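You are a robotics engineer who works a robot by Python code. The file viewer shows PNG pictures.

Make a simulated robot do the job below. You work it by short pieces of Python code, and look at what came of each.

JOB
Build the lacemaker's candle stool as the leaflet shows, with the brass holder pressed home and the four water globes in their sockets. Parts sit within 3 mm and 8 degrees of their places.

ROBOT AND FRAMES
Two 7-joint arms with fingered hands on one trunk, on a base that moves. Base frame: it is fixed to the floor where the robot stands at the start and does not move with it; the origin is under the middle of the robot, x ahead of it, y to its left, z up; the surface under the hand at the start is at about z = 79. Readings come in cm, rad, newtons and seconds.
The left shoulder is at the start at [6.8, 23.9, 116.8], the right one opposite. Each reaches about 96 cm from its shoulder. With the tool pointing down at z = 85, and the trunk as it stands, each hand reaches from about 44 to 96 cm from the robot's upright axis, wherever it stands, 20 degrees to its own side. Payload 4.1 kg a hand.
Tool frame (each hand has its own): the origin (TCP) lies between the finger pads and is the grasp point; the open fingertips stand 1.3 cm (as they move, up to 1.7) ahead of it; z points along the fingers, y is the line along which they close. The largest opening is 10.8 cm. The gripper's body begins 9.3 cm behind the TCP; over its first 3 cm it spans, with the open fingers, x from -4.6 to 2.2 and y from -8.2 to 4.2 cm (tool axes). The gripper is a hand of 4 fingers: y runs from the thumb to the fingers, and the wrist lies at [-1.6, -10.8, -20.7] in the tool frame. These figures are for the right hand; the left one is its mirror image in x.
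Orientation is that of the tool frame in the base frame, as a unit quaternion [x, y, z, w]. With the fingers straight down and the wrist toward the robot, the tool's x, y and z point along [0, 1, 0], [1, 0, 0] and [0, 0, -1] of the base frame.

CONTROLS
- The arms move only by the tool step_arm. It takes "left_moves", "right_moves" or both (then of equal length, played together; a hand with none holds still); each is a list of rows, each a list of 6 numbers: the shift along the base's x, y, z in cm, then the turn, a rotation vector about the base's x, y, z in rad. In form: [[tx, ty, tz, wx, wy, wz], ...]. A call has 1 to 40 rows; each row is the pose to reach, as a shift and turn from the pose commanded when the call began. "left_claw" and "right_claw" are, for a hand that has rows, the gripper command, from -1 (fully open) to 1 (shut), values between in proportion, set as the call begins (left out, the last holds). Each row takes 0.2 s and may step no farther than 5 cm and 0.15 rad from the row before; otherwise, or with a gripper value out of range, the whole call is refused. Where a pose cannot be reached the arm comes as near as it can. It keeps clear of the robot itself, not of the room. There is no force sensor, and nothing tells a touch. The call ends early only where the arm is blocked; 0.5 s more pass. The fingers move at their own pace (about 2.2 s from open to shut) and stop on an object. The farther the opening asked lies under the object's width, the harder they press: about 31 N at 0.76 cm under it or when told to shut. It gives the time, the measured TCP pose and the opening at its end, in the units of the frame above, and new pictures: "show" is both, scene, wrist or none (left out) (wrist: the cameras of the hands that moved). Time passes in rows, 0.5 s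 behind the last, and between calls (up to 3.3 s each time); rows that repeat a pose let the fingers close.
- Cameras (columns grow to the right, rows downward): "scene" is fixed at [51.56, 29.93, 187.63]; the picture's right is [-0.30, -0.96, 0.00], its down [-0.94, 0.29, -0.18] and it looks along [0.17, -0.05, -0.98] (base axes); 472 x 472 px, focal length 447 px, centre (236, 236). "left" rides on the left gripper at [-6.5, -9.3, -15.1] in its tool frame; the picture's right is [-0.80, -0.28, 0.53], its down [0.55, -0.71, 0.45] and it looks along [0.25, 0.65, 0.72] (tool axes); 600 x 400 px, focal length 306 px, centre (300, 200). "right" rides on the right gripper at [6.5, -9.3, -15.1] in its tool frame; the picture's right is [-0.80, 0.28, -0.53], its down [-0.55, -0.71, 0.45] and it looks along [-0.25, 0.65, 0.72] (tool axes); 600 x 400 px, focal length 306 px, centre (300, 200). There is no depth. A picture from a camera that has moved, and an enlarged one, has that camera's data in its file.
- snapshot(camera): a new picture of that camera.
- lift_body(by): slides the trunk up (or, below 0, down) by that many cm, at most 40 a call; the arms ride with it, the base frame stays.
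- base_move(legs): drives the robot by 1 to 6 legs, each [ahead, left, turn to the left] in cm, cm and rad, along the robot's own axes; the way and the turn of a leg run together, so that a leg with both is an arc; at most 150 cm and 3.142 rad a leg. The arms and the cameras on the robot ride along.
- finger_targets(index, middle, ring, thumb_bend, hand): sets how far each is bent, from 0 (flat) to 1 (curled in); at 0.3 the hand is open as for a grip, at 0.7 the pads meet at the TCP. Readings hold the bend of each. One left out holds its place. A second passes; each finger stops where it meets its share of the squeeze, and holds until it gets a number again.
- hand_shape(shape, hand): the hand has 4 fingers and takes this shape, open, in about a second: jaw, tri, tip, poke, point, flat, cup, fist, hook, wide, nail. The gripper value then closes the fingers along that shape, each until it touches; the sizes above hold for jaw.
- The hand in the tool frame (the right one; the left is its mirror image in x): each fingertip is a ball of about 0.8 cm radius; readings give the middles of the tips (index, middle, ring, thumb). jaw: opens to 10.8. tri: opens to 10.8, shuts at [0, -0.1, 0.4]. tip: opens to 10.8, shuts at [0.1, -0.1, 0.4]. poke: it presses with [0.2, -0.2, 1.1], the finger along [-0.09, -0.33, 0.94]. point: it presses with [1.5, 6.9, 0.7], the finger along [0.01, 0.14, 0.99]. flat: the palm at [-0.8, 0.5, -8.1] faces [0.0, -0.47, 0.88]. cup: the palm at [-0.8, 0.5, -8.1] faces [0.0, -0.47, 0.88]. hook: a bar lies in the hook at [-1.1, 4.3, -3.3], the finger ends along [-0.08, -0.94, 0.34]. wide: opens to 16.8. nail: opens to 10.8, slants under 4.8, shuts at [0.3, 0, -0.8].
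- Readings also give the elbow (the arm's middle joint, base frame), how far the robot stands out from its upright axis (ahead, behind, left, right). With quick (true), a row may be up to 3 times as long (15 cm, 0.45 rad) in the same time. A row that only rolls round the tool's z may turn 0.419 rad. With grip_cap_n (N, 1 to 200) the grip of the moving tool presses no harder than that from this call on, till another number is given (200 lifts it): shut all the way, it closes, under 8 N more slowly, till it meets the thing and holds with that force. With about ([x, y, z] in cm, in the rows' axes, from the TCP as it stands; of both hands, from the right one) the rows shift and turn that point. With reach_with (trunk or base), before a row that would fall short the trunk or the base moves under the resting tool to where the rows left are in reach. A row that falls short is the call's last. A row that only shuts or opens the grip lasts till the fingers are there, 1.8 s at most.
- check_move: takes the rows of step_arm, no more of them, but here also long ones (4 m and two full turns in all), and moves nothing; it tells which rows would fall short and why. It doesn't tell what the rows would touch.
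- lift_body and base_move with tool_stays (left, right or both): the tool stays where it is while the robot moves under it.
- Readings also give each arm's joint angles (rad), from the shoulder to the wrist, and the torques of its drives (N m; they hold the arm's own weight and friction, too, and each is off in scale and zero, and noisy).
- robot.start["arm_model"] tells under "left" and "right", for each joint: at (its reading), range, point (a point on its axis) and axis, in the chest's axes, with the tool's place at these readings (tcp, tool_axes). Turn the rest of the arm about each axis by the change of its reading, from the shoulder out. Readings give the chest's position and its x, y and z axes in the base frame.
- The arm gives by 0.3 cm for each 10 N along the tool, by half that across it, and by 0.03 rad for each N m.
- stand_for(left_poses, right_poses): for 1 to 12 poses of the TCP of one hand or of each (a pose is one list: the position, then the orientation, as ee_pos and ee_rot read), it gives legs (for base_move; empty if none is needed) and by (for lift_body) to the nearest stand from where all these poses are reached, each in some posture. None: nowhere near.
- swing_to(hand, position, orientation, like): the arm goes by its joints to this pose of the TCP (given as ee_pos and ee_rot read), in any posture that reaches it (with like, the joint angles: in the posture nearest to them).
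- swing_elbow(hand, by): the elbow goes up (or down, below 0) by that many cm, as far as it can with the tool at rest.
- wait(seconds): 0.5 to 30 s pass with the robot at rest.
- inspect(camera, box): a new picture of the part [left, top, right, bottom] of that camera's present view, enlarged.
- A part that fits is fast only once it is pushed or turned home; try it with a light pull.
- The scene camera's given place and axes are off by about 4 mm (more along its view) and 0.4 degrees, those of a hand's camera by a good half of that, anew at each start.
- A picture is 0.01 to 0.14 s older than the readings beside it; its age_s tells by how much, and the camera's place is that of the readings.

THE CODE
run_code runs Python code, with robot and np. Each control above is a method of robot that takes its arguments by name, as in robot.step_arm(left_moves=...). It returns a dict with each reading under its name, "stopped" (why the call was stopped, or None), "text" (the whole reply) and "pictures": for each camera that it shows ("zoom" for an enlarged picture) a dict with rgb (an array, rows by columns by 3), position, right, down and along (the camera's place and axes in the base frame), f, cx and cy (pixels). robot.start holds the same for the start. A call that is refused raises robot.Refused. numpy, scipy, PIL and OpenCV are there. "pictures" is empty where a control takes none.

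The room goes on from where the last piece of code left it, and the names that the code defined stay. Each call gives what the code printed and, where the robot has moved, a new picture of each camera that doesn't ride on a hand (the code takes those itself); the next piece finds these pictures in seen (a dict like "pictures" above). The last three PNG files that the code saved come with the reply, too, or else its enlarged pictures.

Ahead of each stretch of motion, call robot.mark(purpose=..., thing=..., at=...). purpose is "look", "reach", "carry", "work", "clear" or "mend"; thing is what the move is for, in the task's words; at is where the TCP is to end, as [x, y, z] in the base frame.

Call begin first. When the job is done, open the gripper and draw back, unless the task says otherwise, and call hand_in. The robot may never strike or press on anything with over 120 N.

Request:
begin()

```text
The code runs in /workdir/runs/start0.
t: 0.0
left_ee_pos: [45.02, 50.23, 104.61]
left_ee_rot: [0.707, 0.707, -0.001, 0.001]
left_finger_gap: 10.74
left_shape: jaw
left_bend: [0.3, 0.3, 0.3, 0.3]
left_fingertips: [[-0.85, 6.17, 0.44], [1.02, 6.15, 0.41], [2.75, 6.24, -0.07], [0.73, -6.11, 0.19]]
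left_joint angles: [-0.093, 1.23, 0.569, 2.353, 1.271, -1.602, 0.545]
left_joint torques: [11.06, 24.57, 12.44, 1.24, -1.76, 0.87, -0.26]
left_elbow: [7.58, 60.84, 105.46]
right_ee_pos: [56.22, 2.64, 102.69]
right_ee_rot: [0.707, 0.707, -0.002, 0.001]
right_finger_gap: 10.74
right_shape: jaw
right_bend: [0.3, 0.3, 0.3, 0.3]
right_fingertips: [[1.01, 6.16, 0.4], [-1.02, 6.23, 0.41], [-2.74, 6.12, -0.01], [-0.74, -6.08, 0.16]]
right_joint angles: [1.625, 0.654, -1.203, 1.852, -2.044, 1.595, -1.63]
right_joint torques: [23.93, 6.97, 9.31, -0.68, -0.1, -0.17, 0.15]
right_elbow: [45.86, -32.38, 124.97]
trunk travel left (down, up): [-67.5, 26.5]
robot x, y, heading: [-0.39, -0.14, 0.003]
stands out: [64.3, 28.9, 68.8, 38.0]
chest position: [0.27, 0.32, 116.82]
chest axes: [[1.0, 0.0, -0.0033], [0.0, 1.0, -0.0019], [0.0033, 0.0019, 1.0]]
at 0 s; pictures: scene
```

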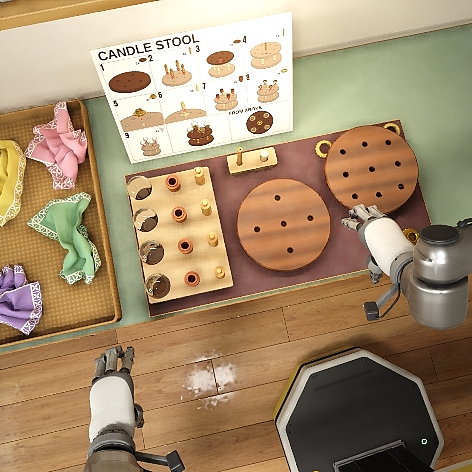

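```python
from PIL import Image
import os
def sv(p,name):
    Image.fromarray(p['rgb']).save(name)
def zoom(cam,box,name):
    r=robot.inspect(camera=cam,box=box)
    p=r['pictures']['zoom']; sv(p,name); return p
p=zoom('scene',[85,5,305,170],'leaf.png'); print(p['rgb'].shape,{k:v for k,v in p.items() if k!='rgb'})
p=zoom('scene',[115,140,295,320],'parts.png')
p=zoom('scene',[280,105,460,285],'parts2.png')
print(robot.start.keys())
print(robot.start['arm_model'])
```

```text
(472, 472, 3) {'position': array([ 51.56,  29.93, 187.63]), 'right': array([-0.2959, -0.9552,  0.    ]), 'down': array([-0.94  ,  0.2912, -0.1779]), 'along': array([ 0.17  , -0.0527, -0.984 ]), 'f': 959.7, 'cx': 324.0, 'cy': 506.3, 'age_s': 0.077}
dict_keys(['stopped', 'text', 't', 'left_ee_pos', 'left_ee_rot', 'left_finger_gap', 'left_shape', 'left_bend', 'left_fingertips', 'left_joint angles', 'left_joint torques', 'left_elbow', 'right_ee_pos', 'right_ee_rot', 'right_finger_gap', 'right_shape', 'right_bend', 'right_fingertips', 'right_joint angles', 'right_joint torques', 'right_elbow', 'trunk travel left (down, up)', 'robot x, y, heading', 'stands out', 'chest position', 'chest axes', 'pictures', 'arm_model'])
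{'left': {'at': [-0.09285, 1.23098, 0.56985, 2.35218, 1.2713, -1.60169, 0.54542], 'range': [[-1.15192, 2.96706], [-0.40143, 2.56563], [-2.56563, 2.56563], [0.03491, 2.51327], [-2.86234, 2.86234], [-2.00713, 2.00713], [-3.00197, 3.00197]], 'point': [[6.62, 16.35, 0.08], [6.42, 23.7, 0.1], [5.79, 34.53, -3.68], [7.1, 60.44, -11.13], [15.91, 57.5, -5.18], [33.44, 51.4, 9.03], [36.77, 51.41, 4.65]], 'axis': [[0.001, -0.9548, -0.2973], [0.996, 0.0276, -0.0853], [0.0543, -0.9427, 0.3292], [0.4772, -0.2651, -0.8378], [-0.6609, 0.52, -0.541], [-0.4126, -0.854, -0.3169], [-0.6062, -0.0023, 0.7953]], 'slides': [False, False, False, False, False, False, False], 'tcp': [44.37, 49.83, -11.61], 'tool_axes': [[0.0, 1.0, 0.0029], [1.0, 0.0, 0.0054], [0.0054, 0.0029, -1.0]]}, 'right': {'at': [1.62543, 0.65485, -1.20253, 1.85249, -2.04361, 1.59506, -1.62944], 'range': [[-1.15192, 2.96706], [-0.40143, 2.56563], [-2.56563, 2.56563], [0.03491, 2.51327], [-2.86234, 2.86234], [-2.00713, 2.00713], [-3.00197, 3.00197]], 'point': [[6.62, -16.79, 0.02], [8.78, -23.47, 2.21], [19.53, -27.11, 3.97], [45.57, -32.62, 8.43], [49.01, -22.21, 9.6], [44.54, 0.58, 6.95], [47.87, 0.59, 2.57]], 'axis': [[-0.001, -0.9559, 0.2937], [0.0576, -0.2933, -0.9543], [0.9358, -0.3171, 0.154], [-0.179, -0.051, 0.9825], [0.0316, 0.9978, 0.0575], [-0.7939, 0.06, -0.6051], [0.6063, 0.0023, -0.7953]], 'slides': [False, False, False, False, False, False, False], 'tcp': [55.48, 2.26, -13.69], 'tool_axes': [[-0.0002, 1.0, 0.0028], [1.0, 0.0002, 0.0056], [0.0056, 0.0028, -1.0]]}}
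at 0 s; pictures: leaf.png, parts.png, parts2.png
```

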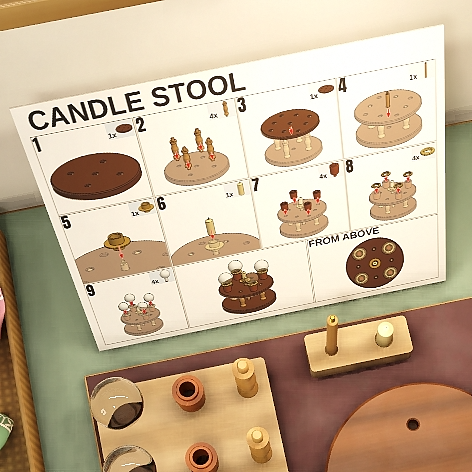

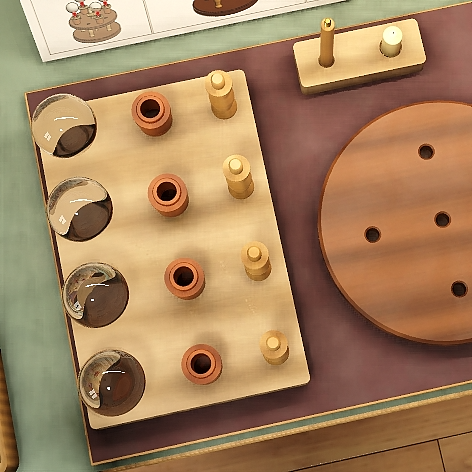

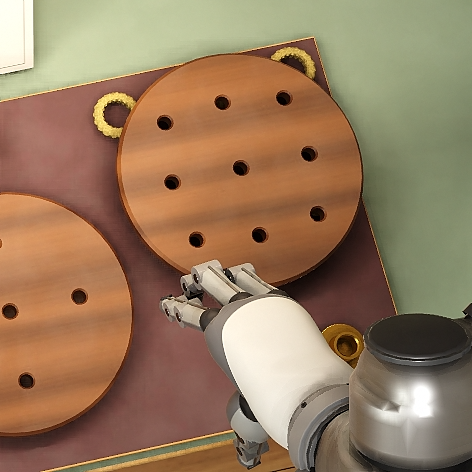

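```python
p=zoom('scene',[95,45,175,125],'l1.png')
p=zoom('scene',[150,35,230,115],'l2.png')
p=zoom('scene',[218,25,298,105],'l3.png')
```

```text
at 0 s; pictures: l1.png, l2.png, l3.png
```

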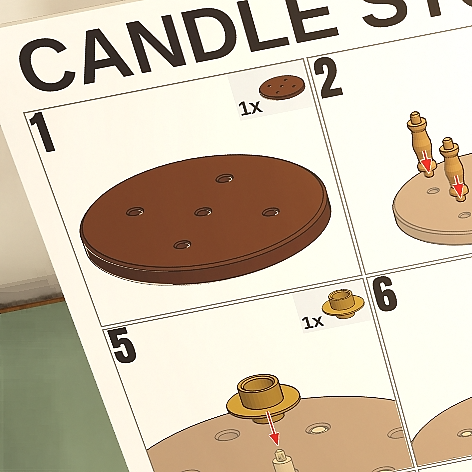

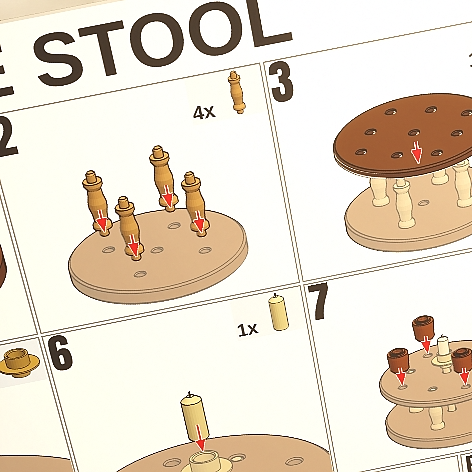

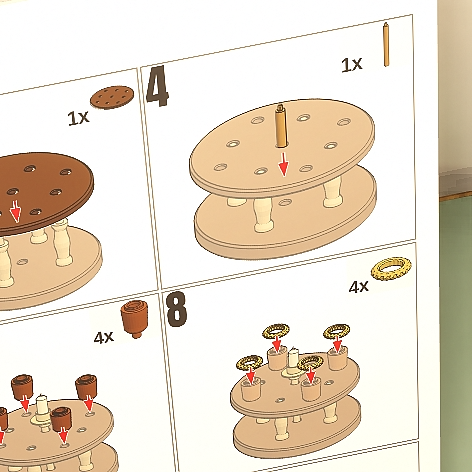

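```python
p=zoom('scene',[105,85,185,165],'l4.png')
p=zoom('scene',[160,80,240,160],'l5.png')
p=zoom('scene',[218,70,298,150],'l6.png')
```

```text
at 0 s; pictures: l4.png, l5.png, l6.png
```

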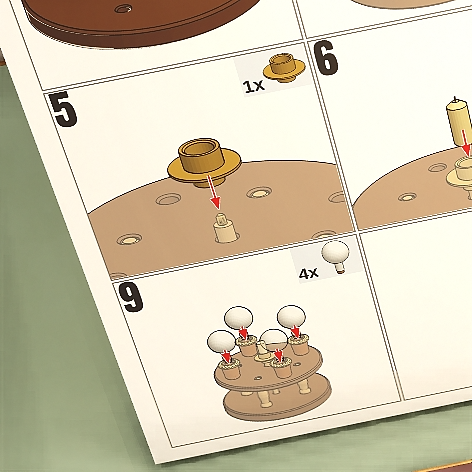

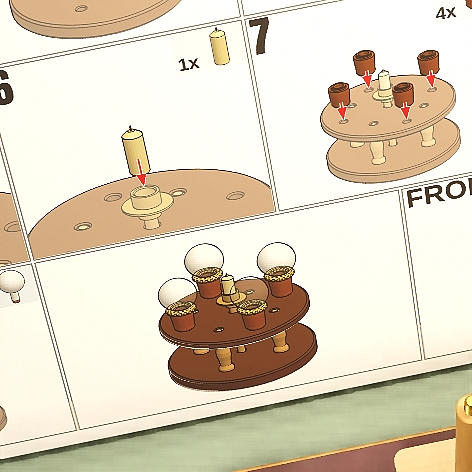

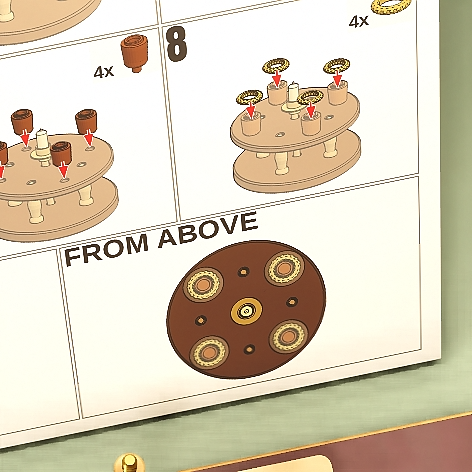

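```python
r=robot.snapshot(camera='left'); pl=r['pictures']['left']; sv(pl,'L.png')
r=robot.snapshot(camera='right'); pr=r['pictures']['right']; sv(pr,'R.png')
print({k:v for k,v in pr.items() if k!='rgb'})
print({k:v for k,v in pl.items() if k!='rgb'})
p=zoom('scene',[370,190,472,292],'z.png')
```

```text
{'position': array([ 47.05,   9.23, 117.9 ]), 'right': array([ 0.2837, -0.7979,  0.5319]), 'down': array([-0.706 , -0.5491, -0.4472]), 'along': array([ 0.6489, -0.2486, -0.7191]), 'f': 305.9, 'cx': 300.0, 'cy': 200.0, 'age_s': 0.044}
{'position': array([ 35.86,  43.73, 119.82]), 'right': array([-0.2843, -0.7979, -0.5315]), 'down': array([-0.7057,  0.5495, -0.4472]), 'along': array([ 0.6489,  0.248 , -0.7194]), 'f': 305.9, 'cx': 300.0, 'cy': 200.0, 'age_s': 0.03}
at 0 s; pictures: L.png, R.png, z.png
```

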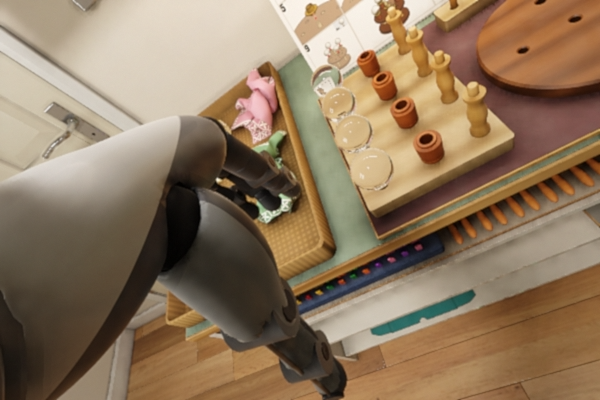

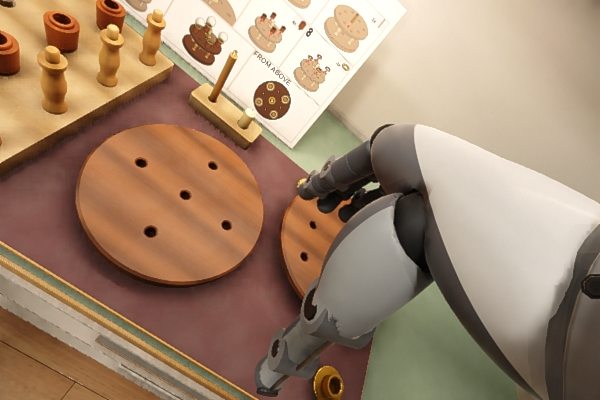

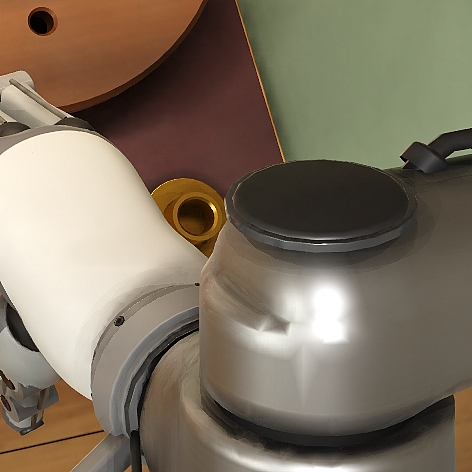

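```python
import cv2, pickle
from scipy.spatial.transform import Rotation as Rot
from scipy.optimize import least_squares
np.set_printoptions(precision=2,suppress=True,linewidth=160)
def ray(p,u,v):
    d=np.array(p['along'])+np.array(p['right'])*(u-p['cx'])/p['f']+np.array(p['down'])*(v-p['cy'])/p['f']
    return np.array(p['position'],float),d/np.linalg.norm(d)
def onz(p,u,v,z):
    o,d=ray(p,u,v); return o+d*(z-o[2])/d[2]
def proj(p,X):
    X=np.array(X,float)-np.array(p['position']); w=X@np.array(p['along'])
    return np.stack([p['cx']+p['f']*(X@np.array(p['right']))/w,p['cy']+p['f']*(X@np.array(p['down']))/w],-1)
def tri(obs):
    A=np.zeros((3,3));b=np.zeros(3)
    for p,u,v in obs:
        o,d=ray(p,u,v);M=np.eye(3)-np.outer(d,d);A+=M;b+=M@o
    X=np.linalg.solve(A,b)
    return X,[float(np.linalg.norm(np.cross(X-ray(p,u,v)[0],ray(p,u,v)[1]))) for p,u,v in obs]
Z={}
Z['L1']=zoom('left',[300,0,520,220],'a.png')
Z['R1']=zoom('right',[0,0,180,150],'b.png')
Z['R2']=zoom('right',[170,30,290,160],'c.png')
for k in Z: print(k,Z[k]['rgb'].shape,Z[k]['f'],Z[k]['cx'],Z[k]['cy'])
```

```text
L1 (400, 600, 3) 556.1 100.0 363.6
R1 (400, 600, 3) 815.6 800.0 533.3
R2 (400, 600, 3) 941.1 515.4 523.1
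at 0 s; pictures: a.png, b.png, c.png
```

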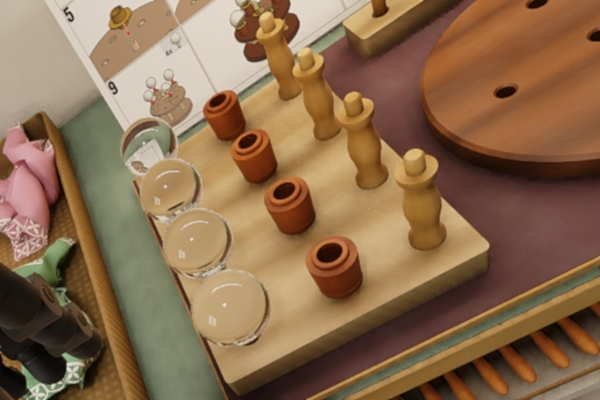

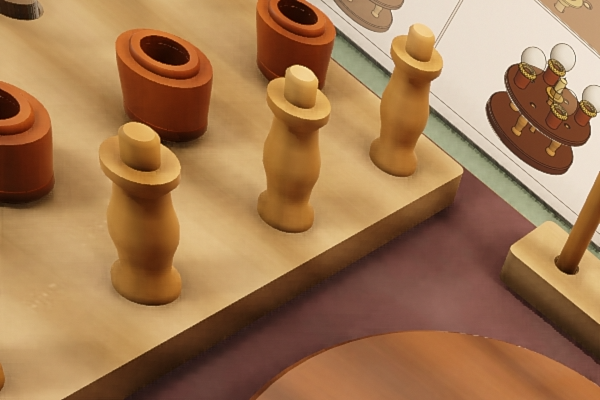

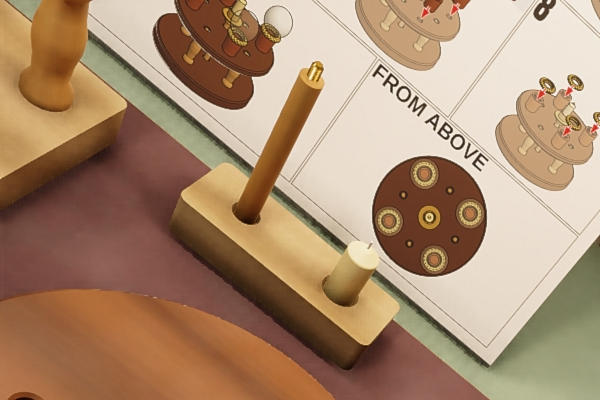

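```python
def mosaic(cam,box,S=6):
    # virtual camera with S x resolution over box
    l,t,r_,b=box
    W,H=(472,472) if cam=='scene' else (600,400)
    tw,th=W/S,H/S
    tw=int(tw);th=int(th)
    out=np.zeros((int((b-t)*S),int((r_-l)*S),3),np.float32);wt=np.zeros(out.shape[:2],np.float32)
    base=robot.snapshot(camera=cam)['pictures'][cam]
    f0,cx0,cy0=base['f'],base['cx'],base['cy']
    P=dict(base);P['f']=f0*S;P['cx']=(cx0-l)*S;P['cy']=(cy0-t)*S
    nx=int(np.ceil((r_-l-2)/(tw-2)));ny=int(np.ceil((b-t-2)/(th-2)))
    for j in range(ny):
        for i in range(nx):
            x0=min(l+i*(tw-2),W-tw);y0=min(t+j*(th-2),H-th)
            z=robot.inspect(camera=cam,box=[int(x0),int(y0),int(x0+tw),int(y0+th)])['pictures']['zoom']
            s=P['f']/z['f']
            # pixel centres at +0.5 convention
            M=np.array([[s,0,P['cx']-s*z['cx']+0.5*s-0.5],[0,s,P['cy']-s*z['cy']+0.5*s-0.5]])
            im=cv2.warpAffine(z['rgb'].astype(np.float32),M,(out.shape[1],out.shape[0]),flags=cv2.INTER_LINEAR,borderMode=cv2.BORDER_REPLICATE)
            m=np.zeros(z['rgb'].shape[:2],np.float32);m[1:-1,1:-1]=1
            m=cv2.warpAffine(m,M,(out.shape[1],out.shape[0]),flags=cv2.INTER_LINEAR)
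            out+=im*m[...,None];wt+=m
    P['rgb']=(out/np.maximum(wt,1e-3)[...,None]).clip(0,255).astype(np.uint8)
    return P
import time
t0=time.time()
S0=mosaic('scene',[112,106,454,324])
print(time.time()-t0,S0['rgb'].shape,S0['f'],S0['cx'],S0['cy'])
sv(S0,'S0.png')
def crop(p,box,name,scale=1,grid=None):
    l,t,r_,b=box
    im=p['rgb'][t:b,l:r_].copy()
    im=cv2.resize(im,None,fx=scale,fy=scale,interpolation=cv2.INTER_CUBIC)
    if grid:
        for x in range((l//grid+1)*grid,r_,grid):
            cv2.line(im,(int((x-l)*scale),0),(int((x-l)*scale),8),(0,255,255),1);cv2.putText(im,str(x),(int((x-l)*scale)+2,18),0,0.4,(0,255,255),1)
        for y in range((t//grid+1)*grid,b,grid):
            cv2.line(im,(0,int((y-t)*scale)),(8,int((y-t)*scale)),(0,255,255),1);cv2.putText(im,str(y),(10,int((y-t)*scale)+4),0,0.4,(0,255,255),1)
    Image.fromarray(im).save(name)
```

```text
9.108968019485474 (1308, 2052, 3) 2683.8 744.0 780.0
at 0 s; pictures: none, as the robot has not moved
```

View /workdir/runs/start0/S0.png

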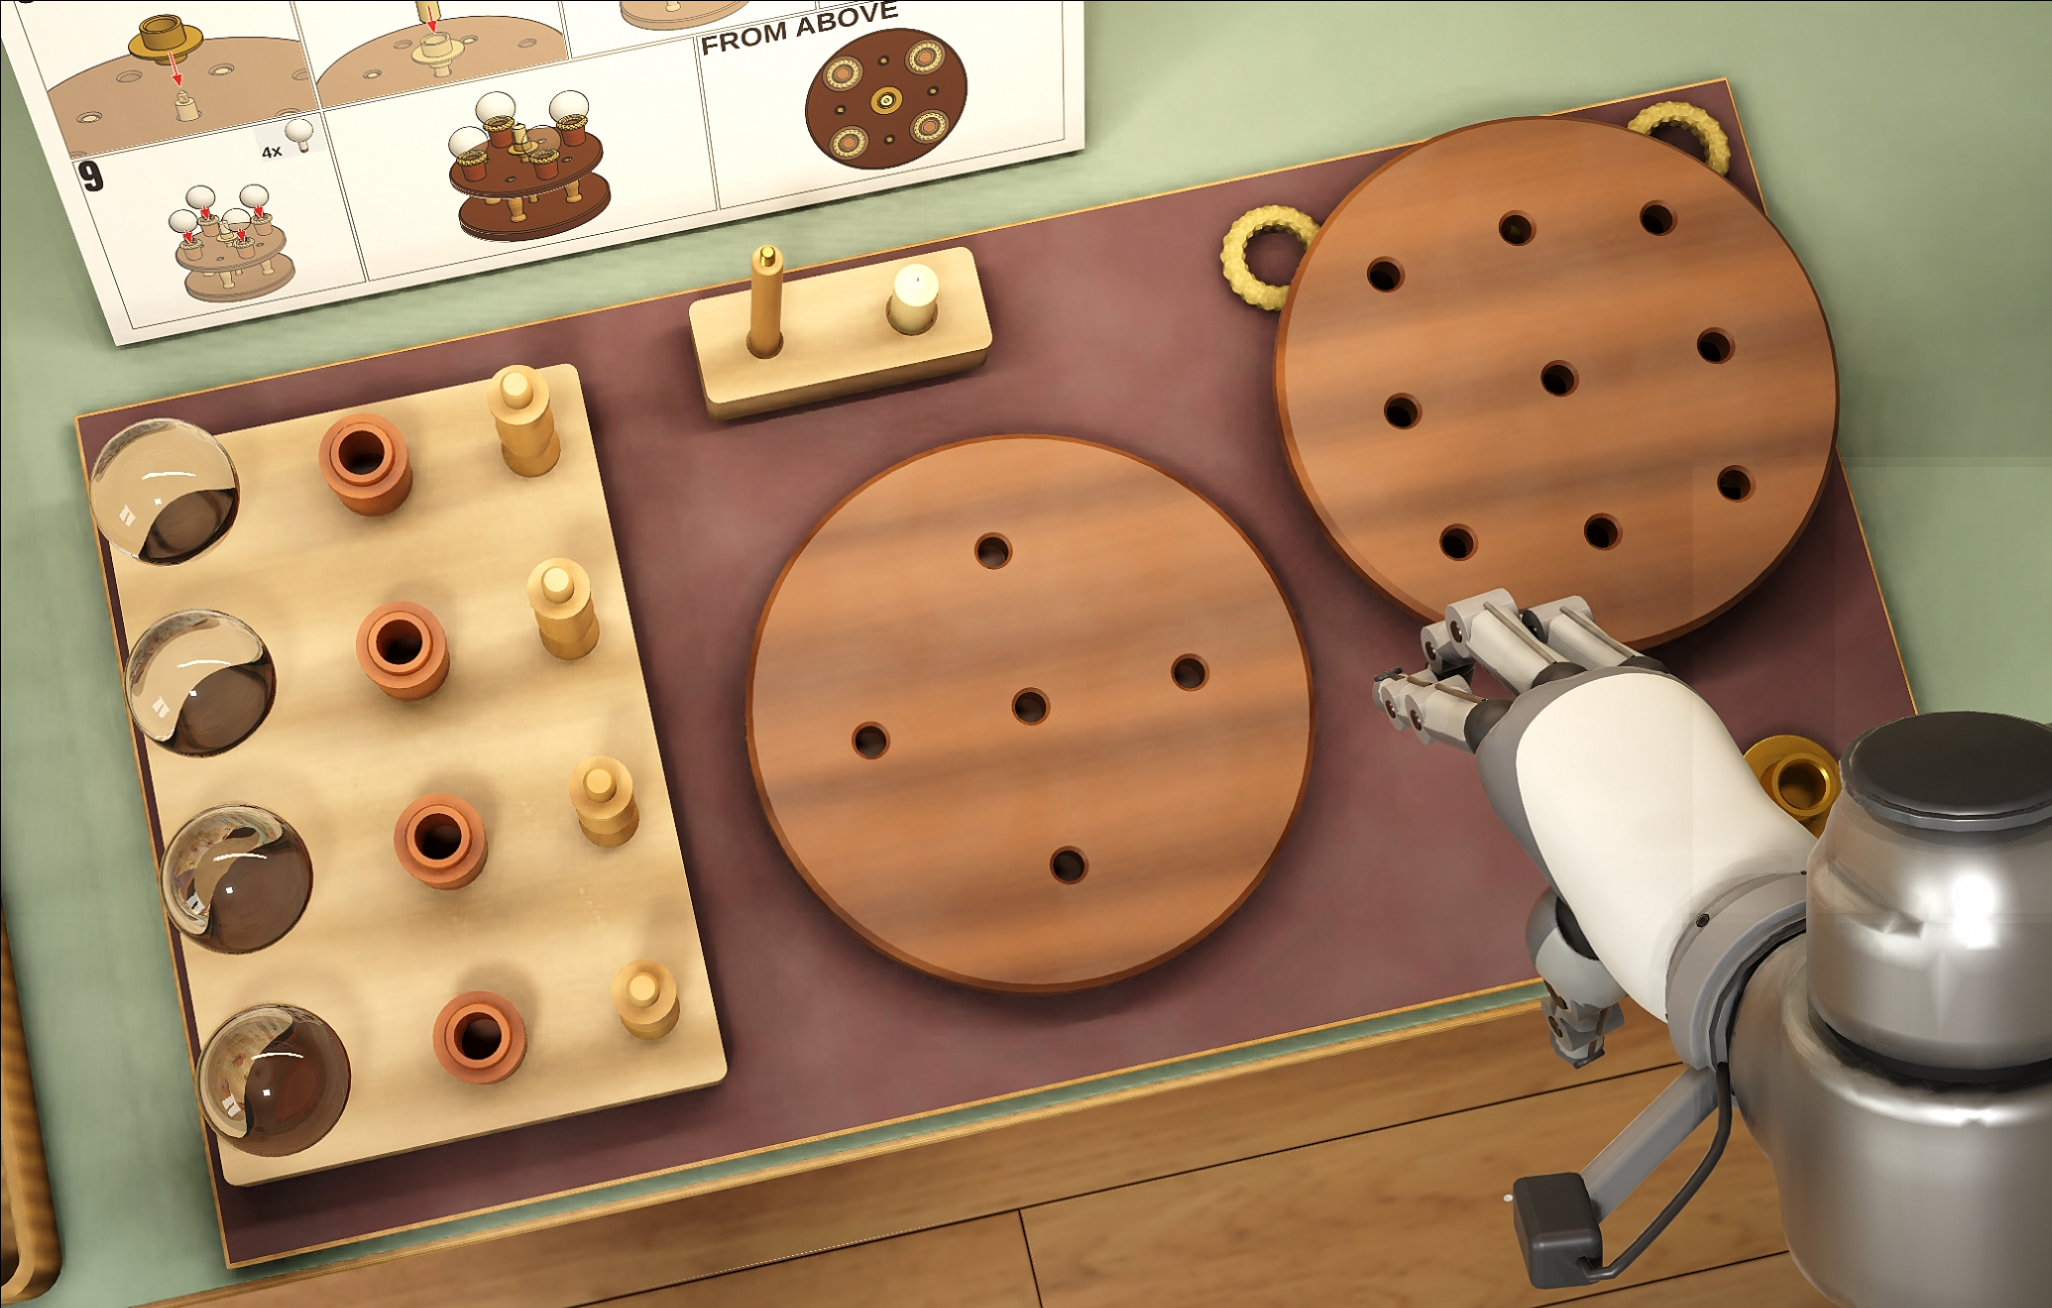

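```python
R0=mosaic('right',[0,0,400,400],S=4); sv(R0,'R0.png')
L0=mosaic('left',[290,0,600,230],S=5); sv(L0,'L0.png')
print(R0['rgb'].shape,L0['rgb'].shape)
```

```text
(1600, 1600, 3) (1150, 1550, 3)
at 0 s; pictures: R0.png, L0.png
```

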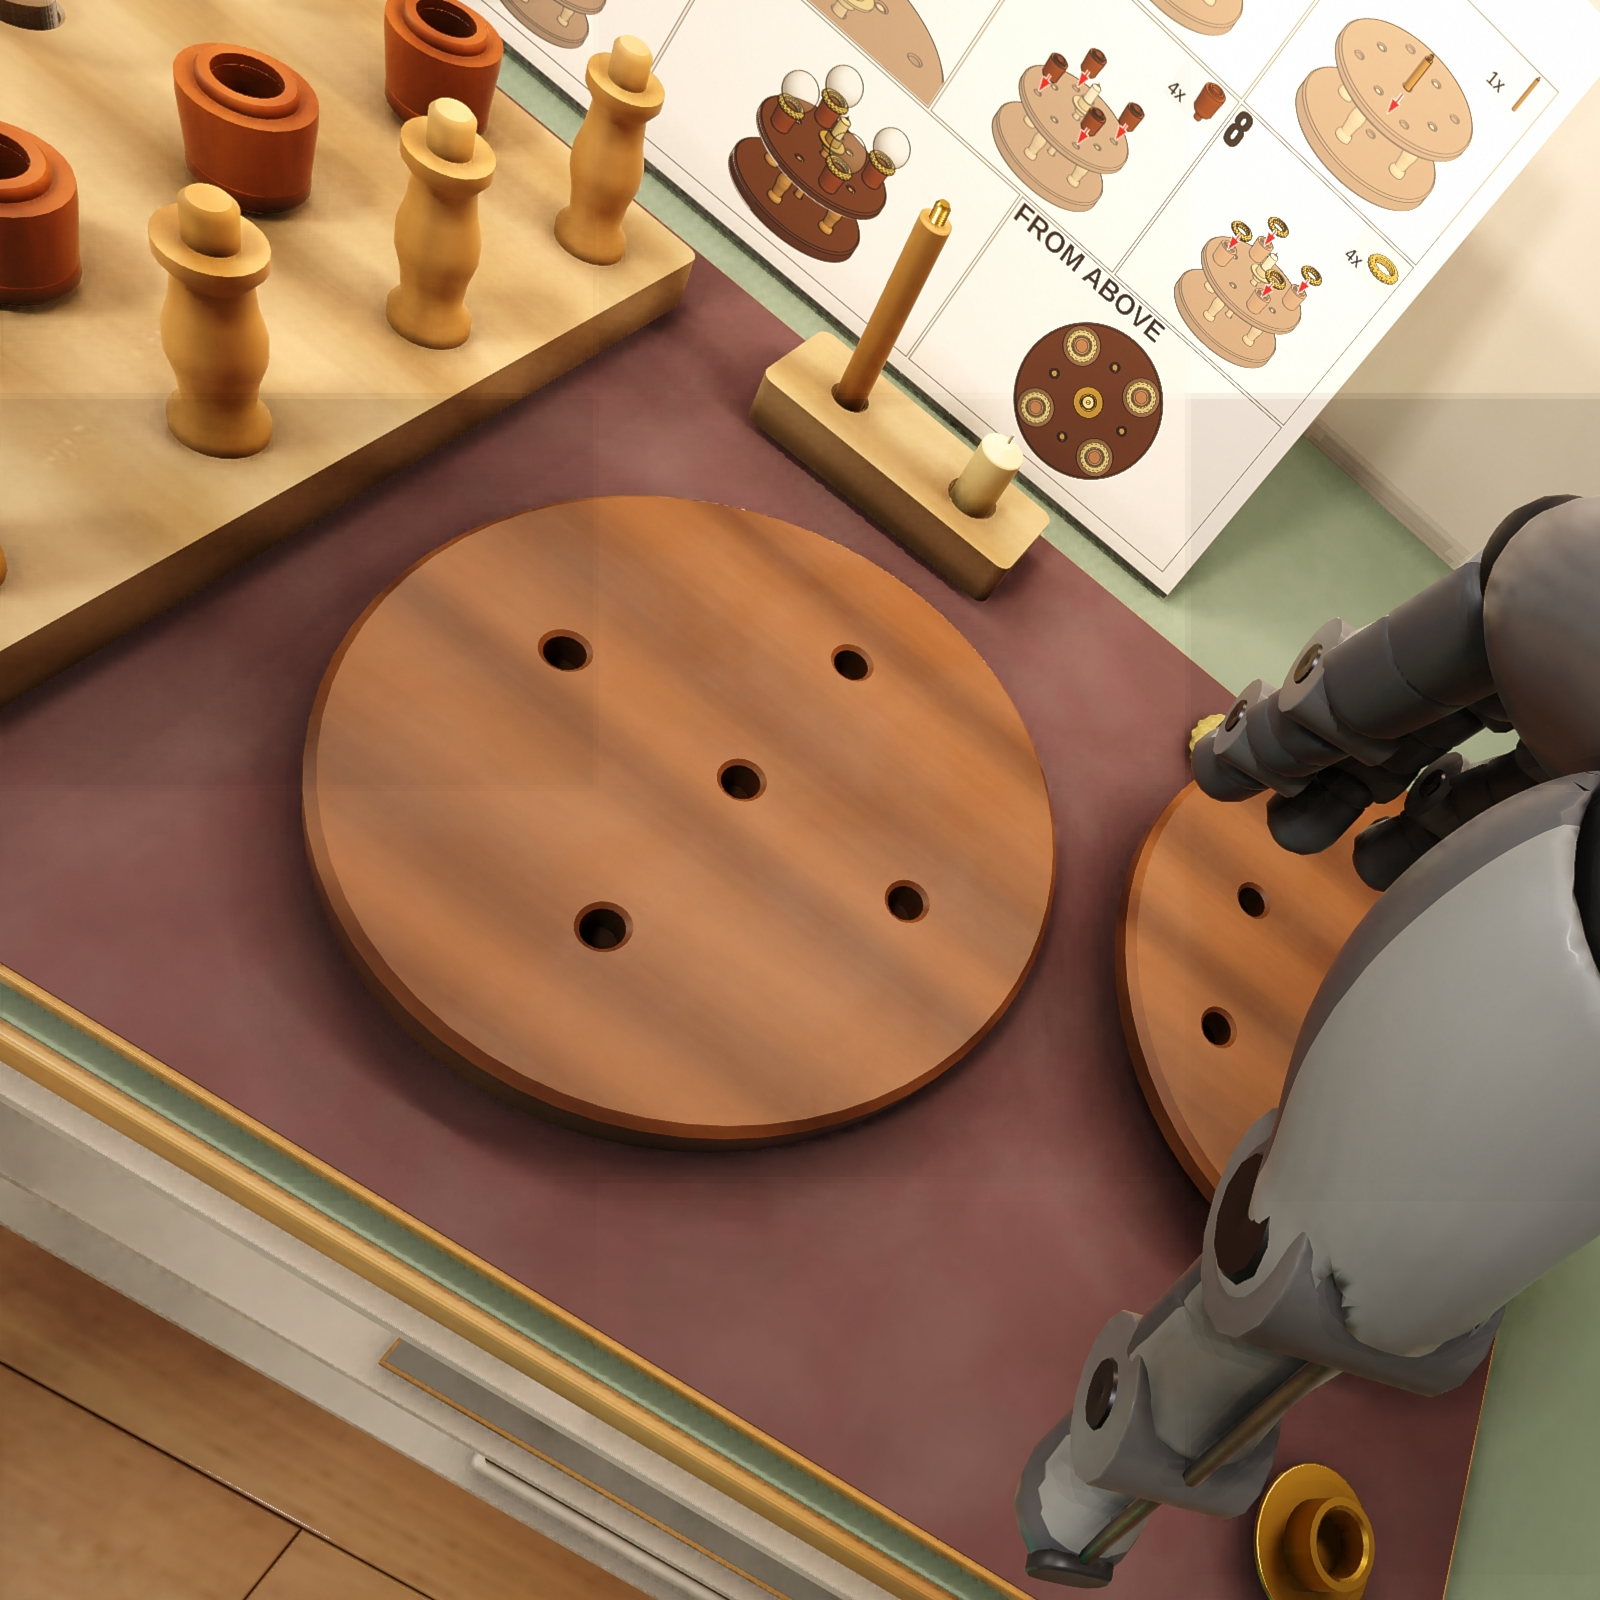

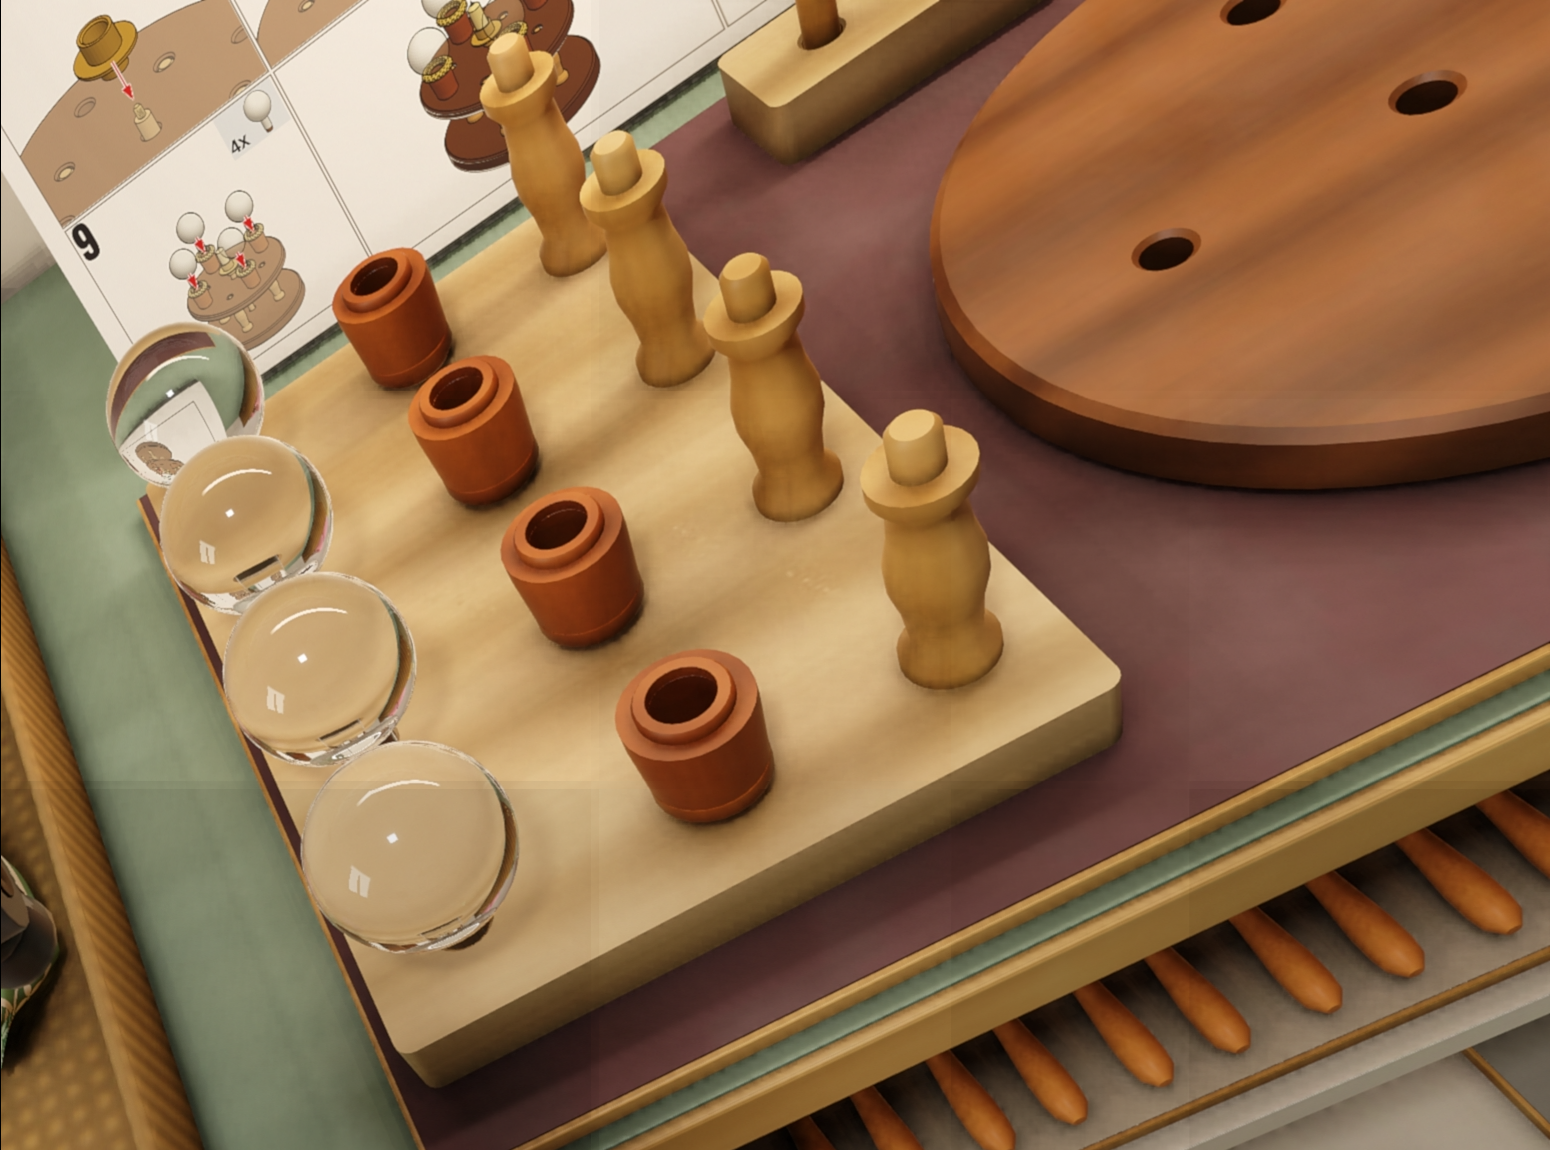

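View /workdir/runs/start0/R0.png

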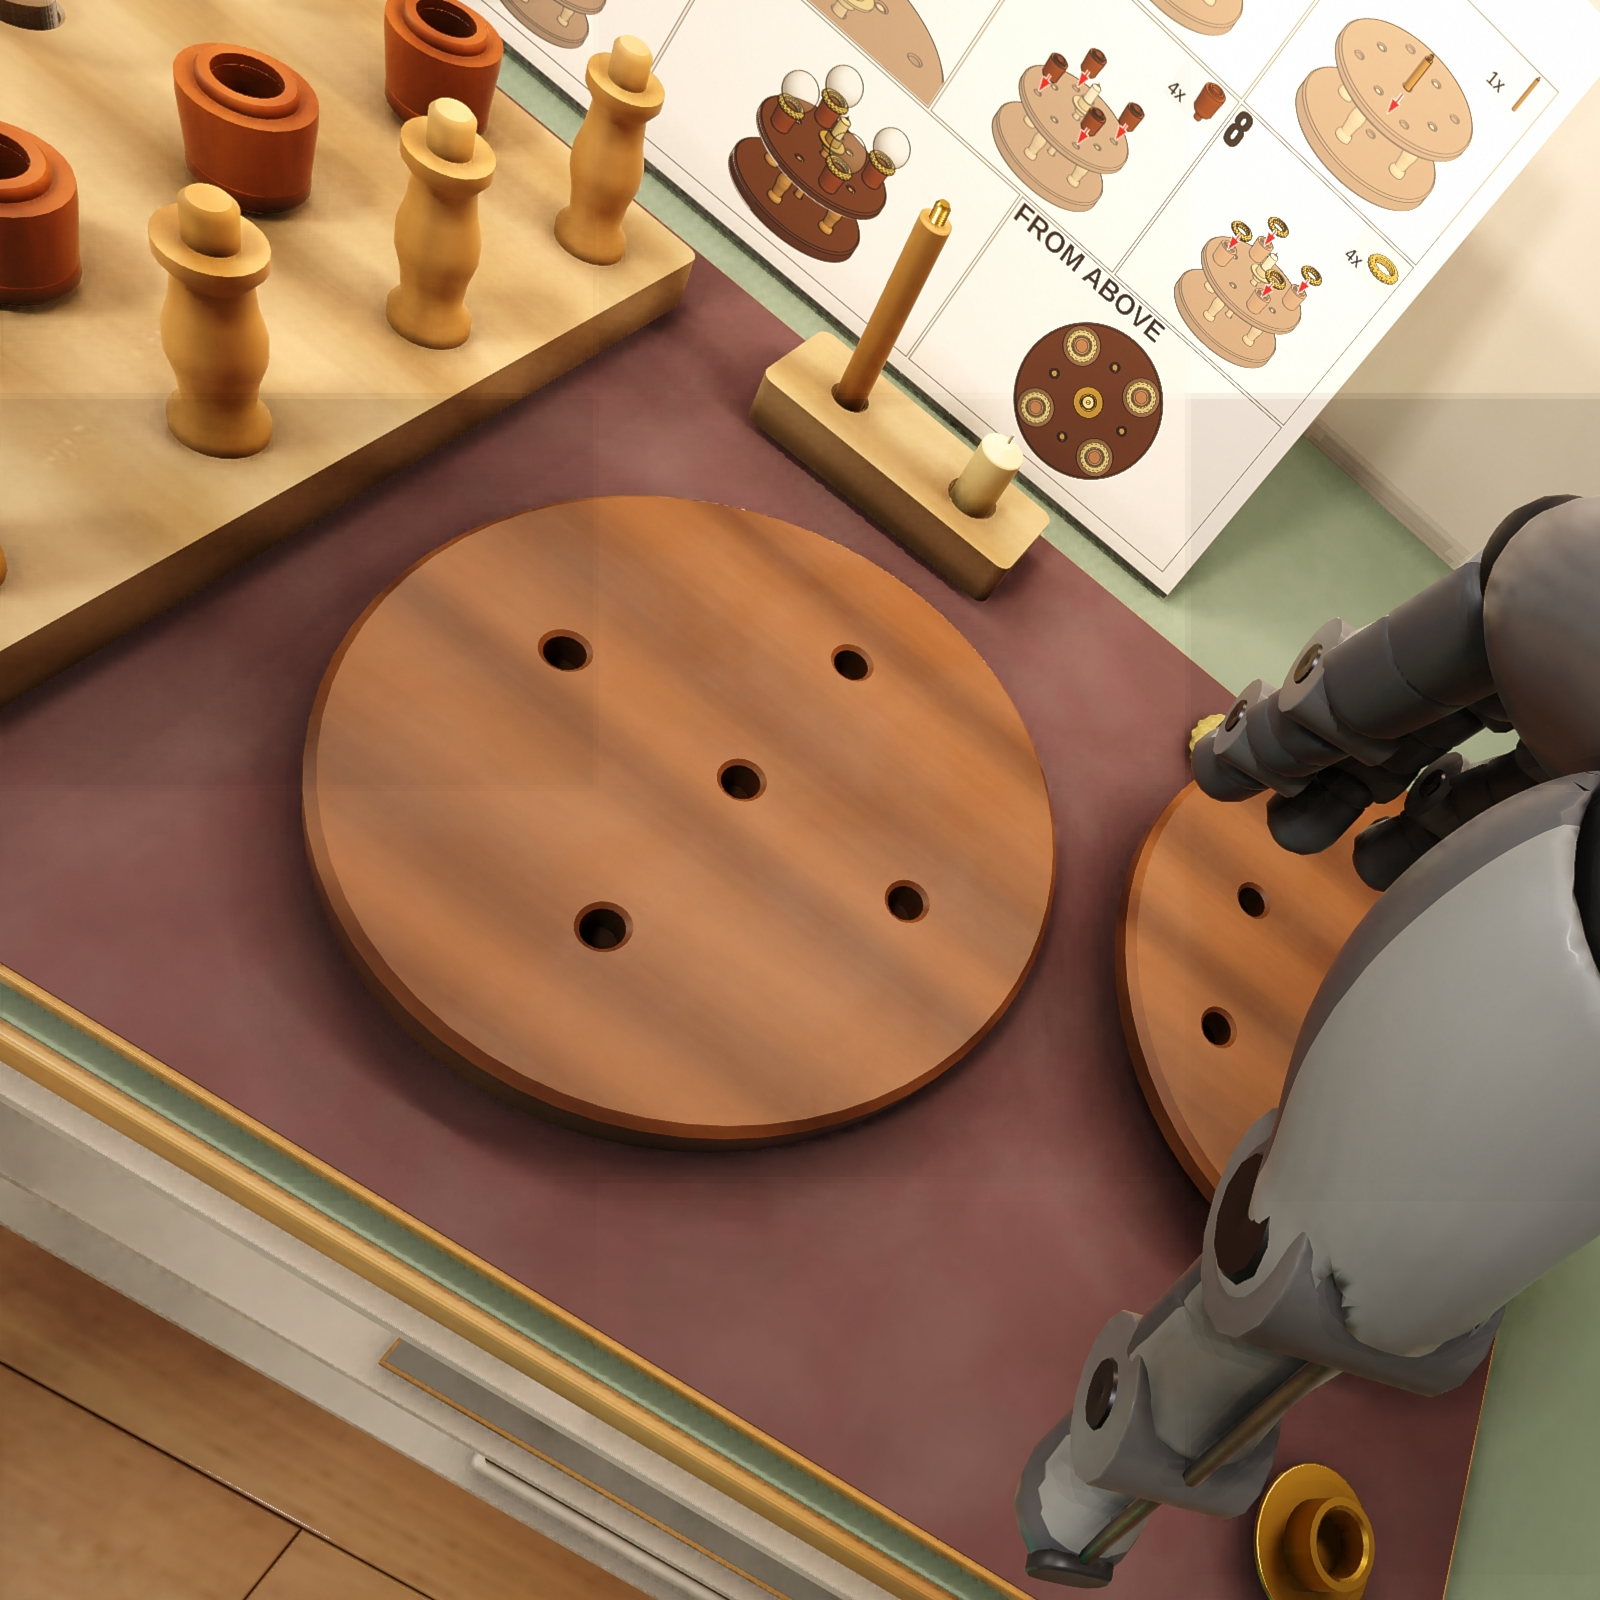

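View /workdir/runs/start0/L0.png

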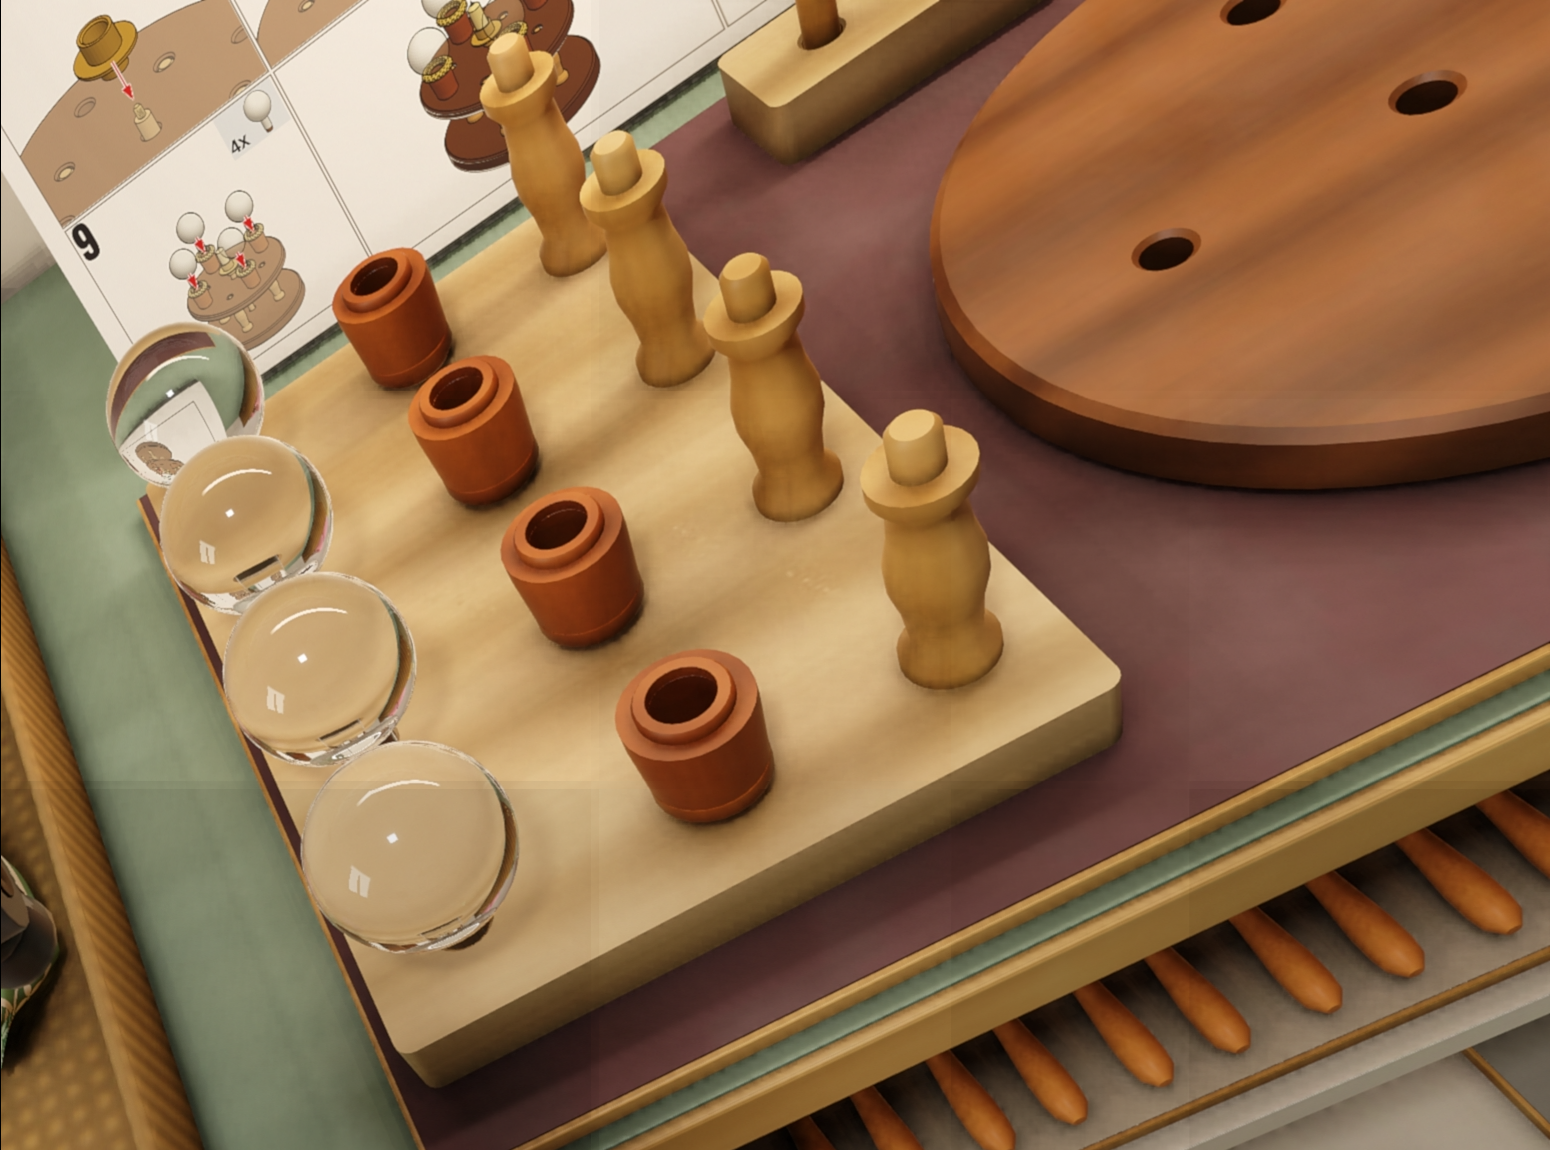

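```python
OB={
'bc':[(S0,1030.5,706),(R0,742,779),(L0,1427.5,93)],
'bfar':[(S0,993,551),(R0,852,662)],
'bright':[(S0,1190,672),(R0,907,901)],
'bnear':[(S0,1069,865),(R0,603.5,926)],
'bleft':[(S0,870.5,741),(R0,565.5,650),(L0,1166,249)],
'leg4':[(S0,515,384),(L0,507,44),(R0,632,47)],
'leg3':[(S0,556,580),(L0,612,144),(R0,453,111)],
'leg2':[(S0,600,784),(L0,742,268),(R0,208,200)],
'leg1':[(S0,644,990),(L0,912,427)],
'cup4':[(S0,363,452),(L0,380,274),(R0,446,15)],
'cup3':[(S0,399,642),(L0,457,386),(R0,246,75)],
'cup2':[(S0,438,837),(L0,556,525)],
'cup1':[(S0,478,1036),(L0,681,695)],
'post':[(S0,768,253),(R0,942,205)],
'posthole':[(S0,765,342),(R0,851,397),(L0,821,32)],
'candle':[(S0,916,284),(R0,1002,452)],
'candlehole':[(S0,912,312),(R0,972,498)],
't1':[(S0,1402,411),(R0,1253,900)],
't2':[(S0,1458,542),(R0,1218,1027)],
'holder':[(S0,1803,785),(R0,1343,1540)],
'matFL':[(S0,76,417),(L0,140,497)],
'leaf':[(S0,1084,150),(R0,1166,595)],
'g1':[(S0,274,1080),(L0,410,846)],
'g2':[(S0,237,878),(L0,320,669)],
'g3':[(S0,200,682),(L0,246,524)],
'g4':[(S0,165,492),(L0,185,405)],
}
for k,o in OB.items():
    X,e=tri(o);print(k,X,np.round(e,2))
```

```text
bc [69.02 11.79 81.92] [0.64 0.21 0.45]
bfar [76.26 11.32 80.73] [0.29 0.29]
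bright [69.04  5.17 80.54] [0.3 0.3]
bnear [63.02 12.48 80.2 ] [0.21 0.21]
bleft [69.64 18.36 81.89] [0.62 0.22 0.43]
leg4 [85.34 27.84 90.3 ] [0.67 0.53 0.21]
leg3 [77.6  28.56 90.3 ] [0.63 0.48 0.2 ]
leg2 [69.76 29.27 90.32] [0.56 0.39 0.22]
leg1 [61.78 30.15 90.77] [0.39 0.39]
cup4 [85.9  34.27 86.14] [0.66 0.56 0.13]
cup3 [78.19 35.07 86.09] [0.61 0.48 0.2 ]
cup2 [70.22 35.9  86.45] [0.45 0.45]
cup1 [62.48 36.6  86.44] [0.41 0.41]
post [87.46 17.61 91.16] [0.3 0.3]
posthole [86.84 17.37 82.11] [0.69 0.25 0.48]
candle [87.04 11.35 84.02] [0.31 0.31]
candlehole [86.93 11.37 81.1 ] [0.32 0.32]
t1 [76.43 -6.36 82.21] [0.36 0.36]
t2 [70.51 -6.65 82.23] [0.36 0.36]
holder [ 56.81 -15.8   83.16] [0.28 0.28]
matFL [93.   45.65 80.07] [0.59 0.59]
leaf [92.62  1.48 78.25] [0.34 0.34]
g1 [63.23 44.34 86.48] [0.42 0.42]
g2 [71.04 43.62 86.43] [0.45 0.45]
g3 [78.79 42.91 86.52] [0.5 0.5]
g4 [86.5  42.2  86.57] [0.52 0.52]
at 0 s; pictures: none, as the robot has not moved
```

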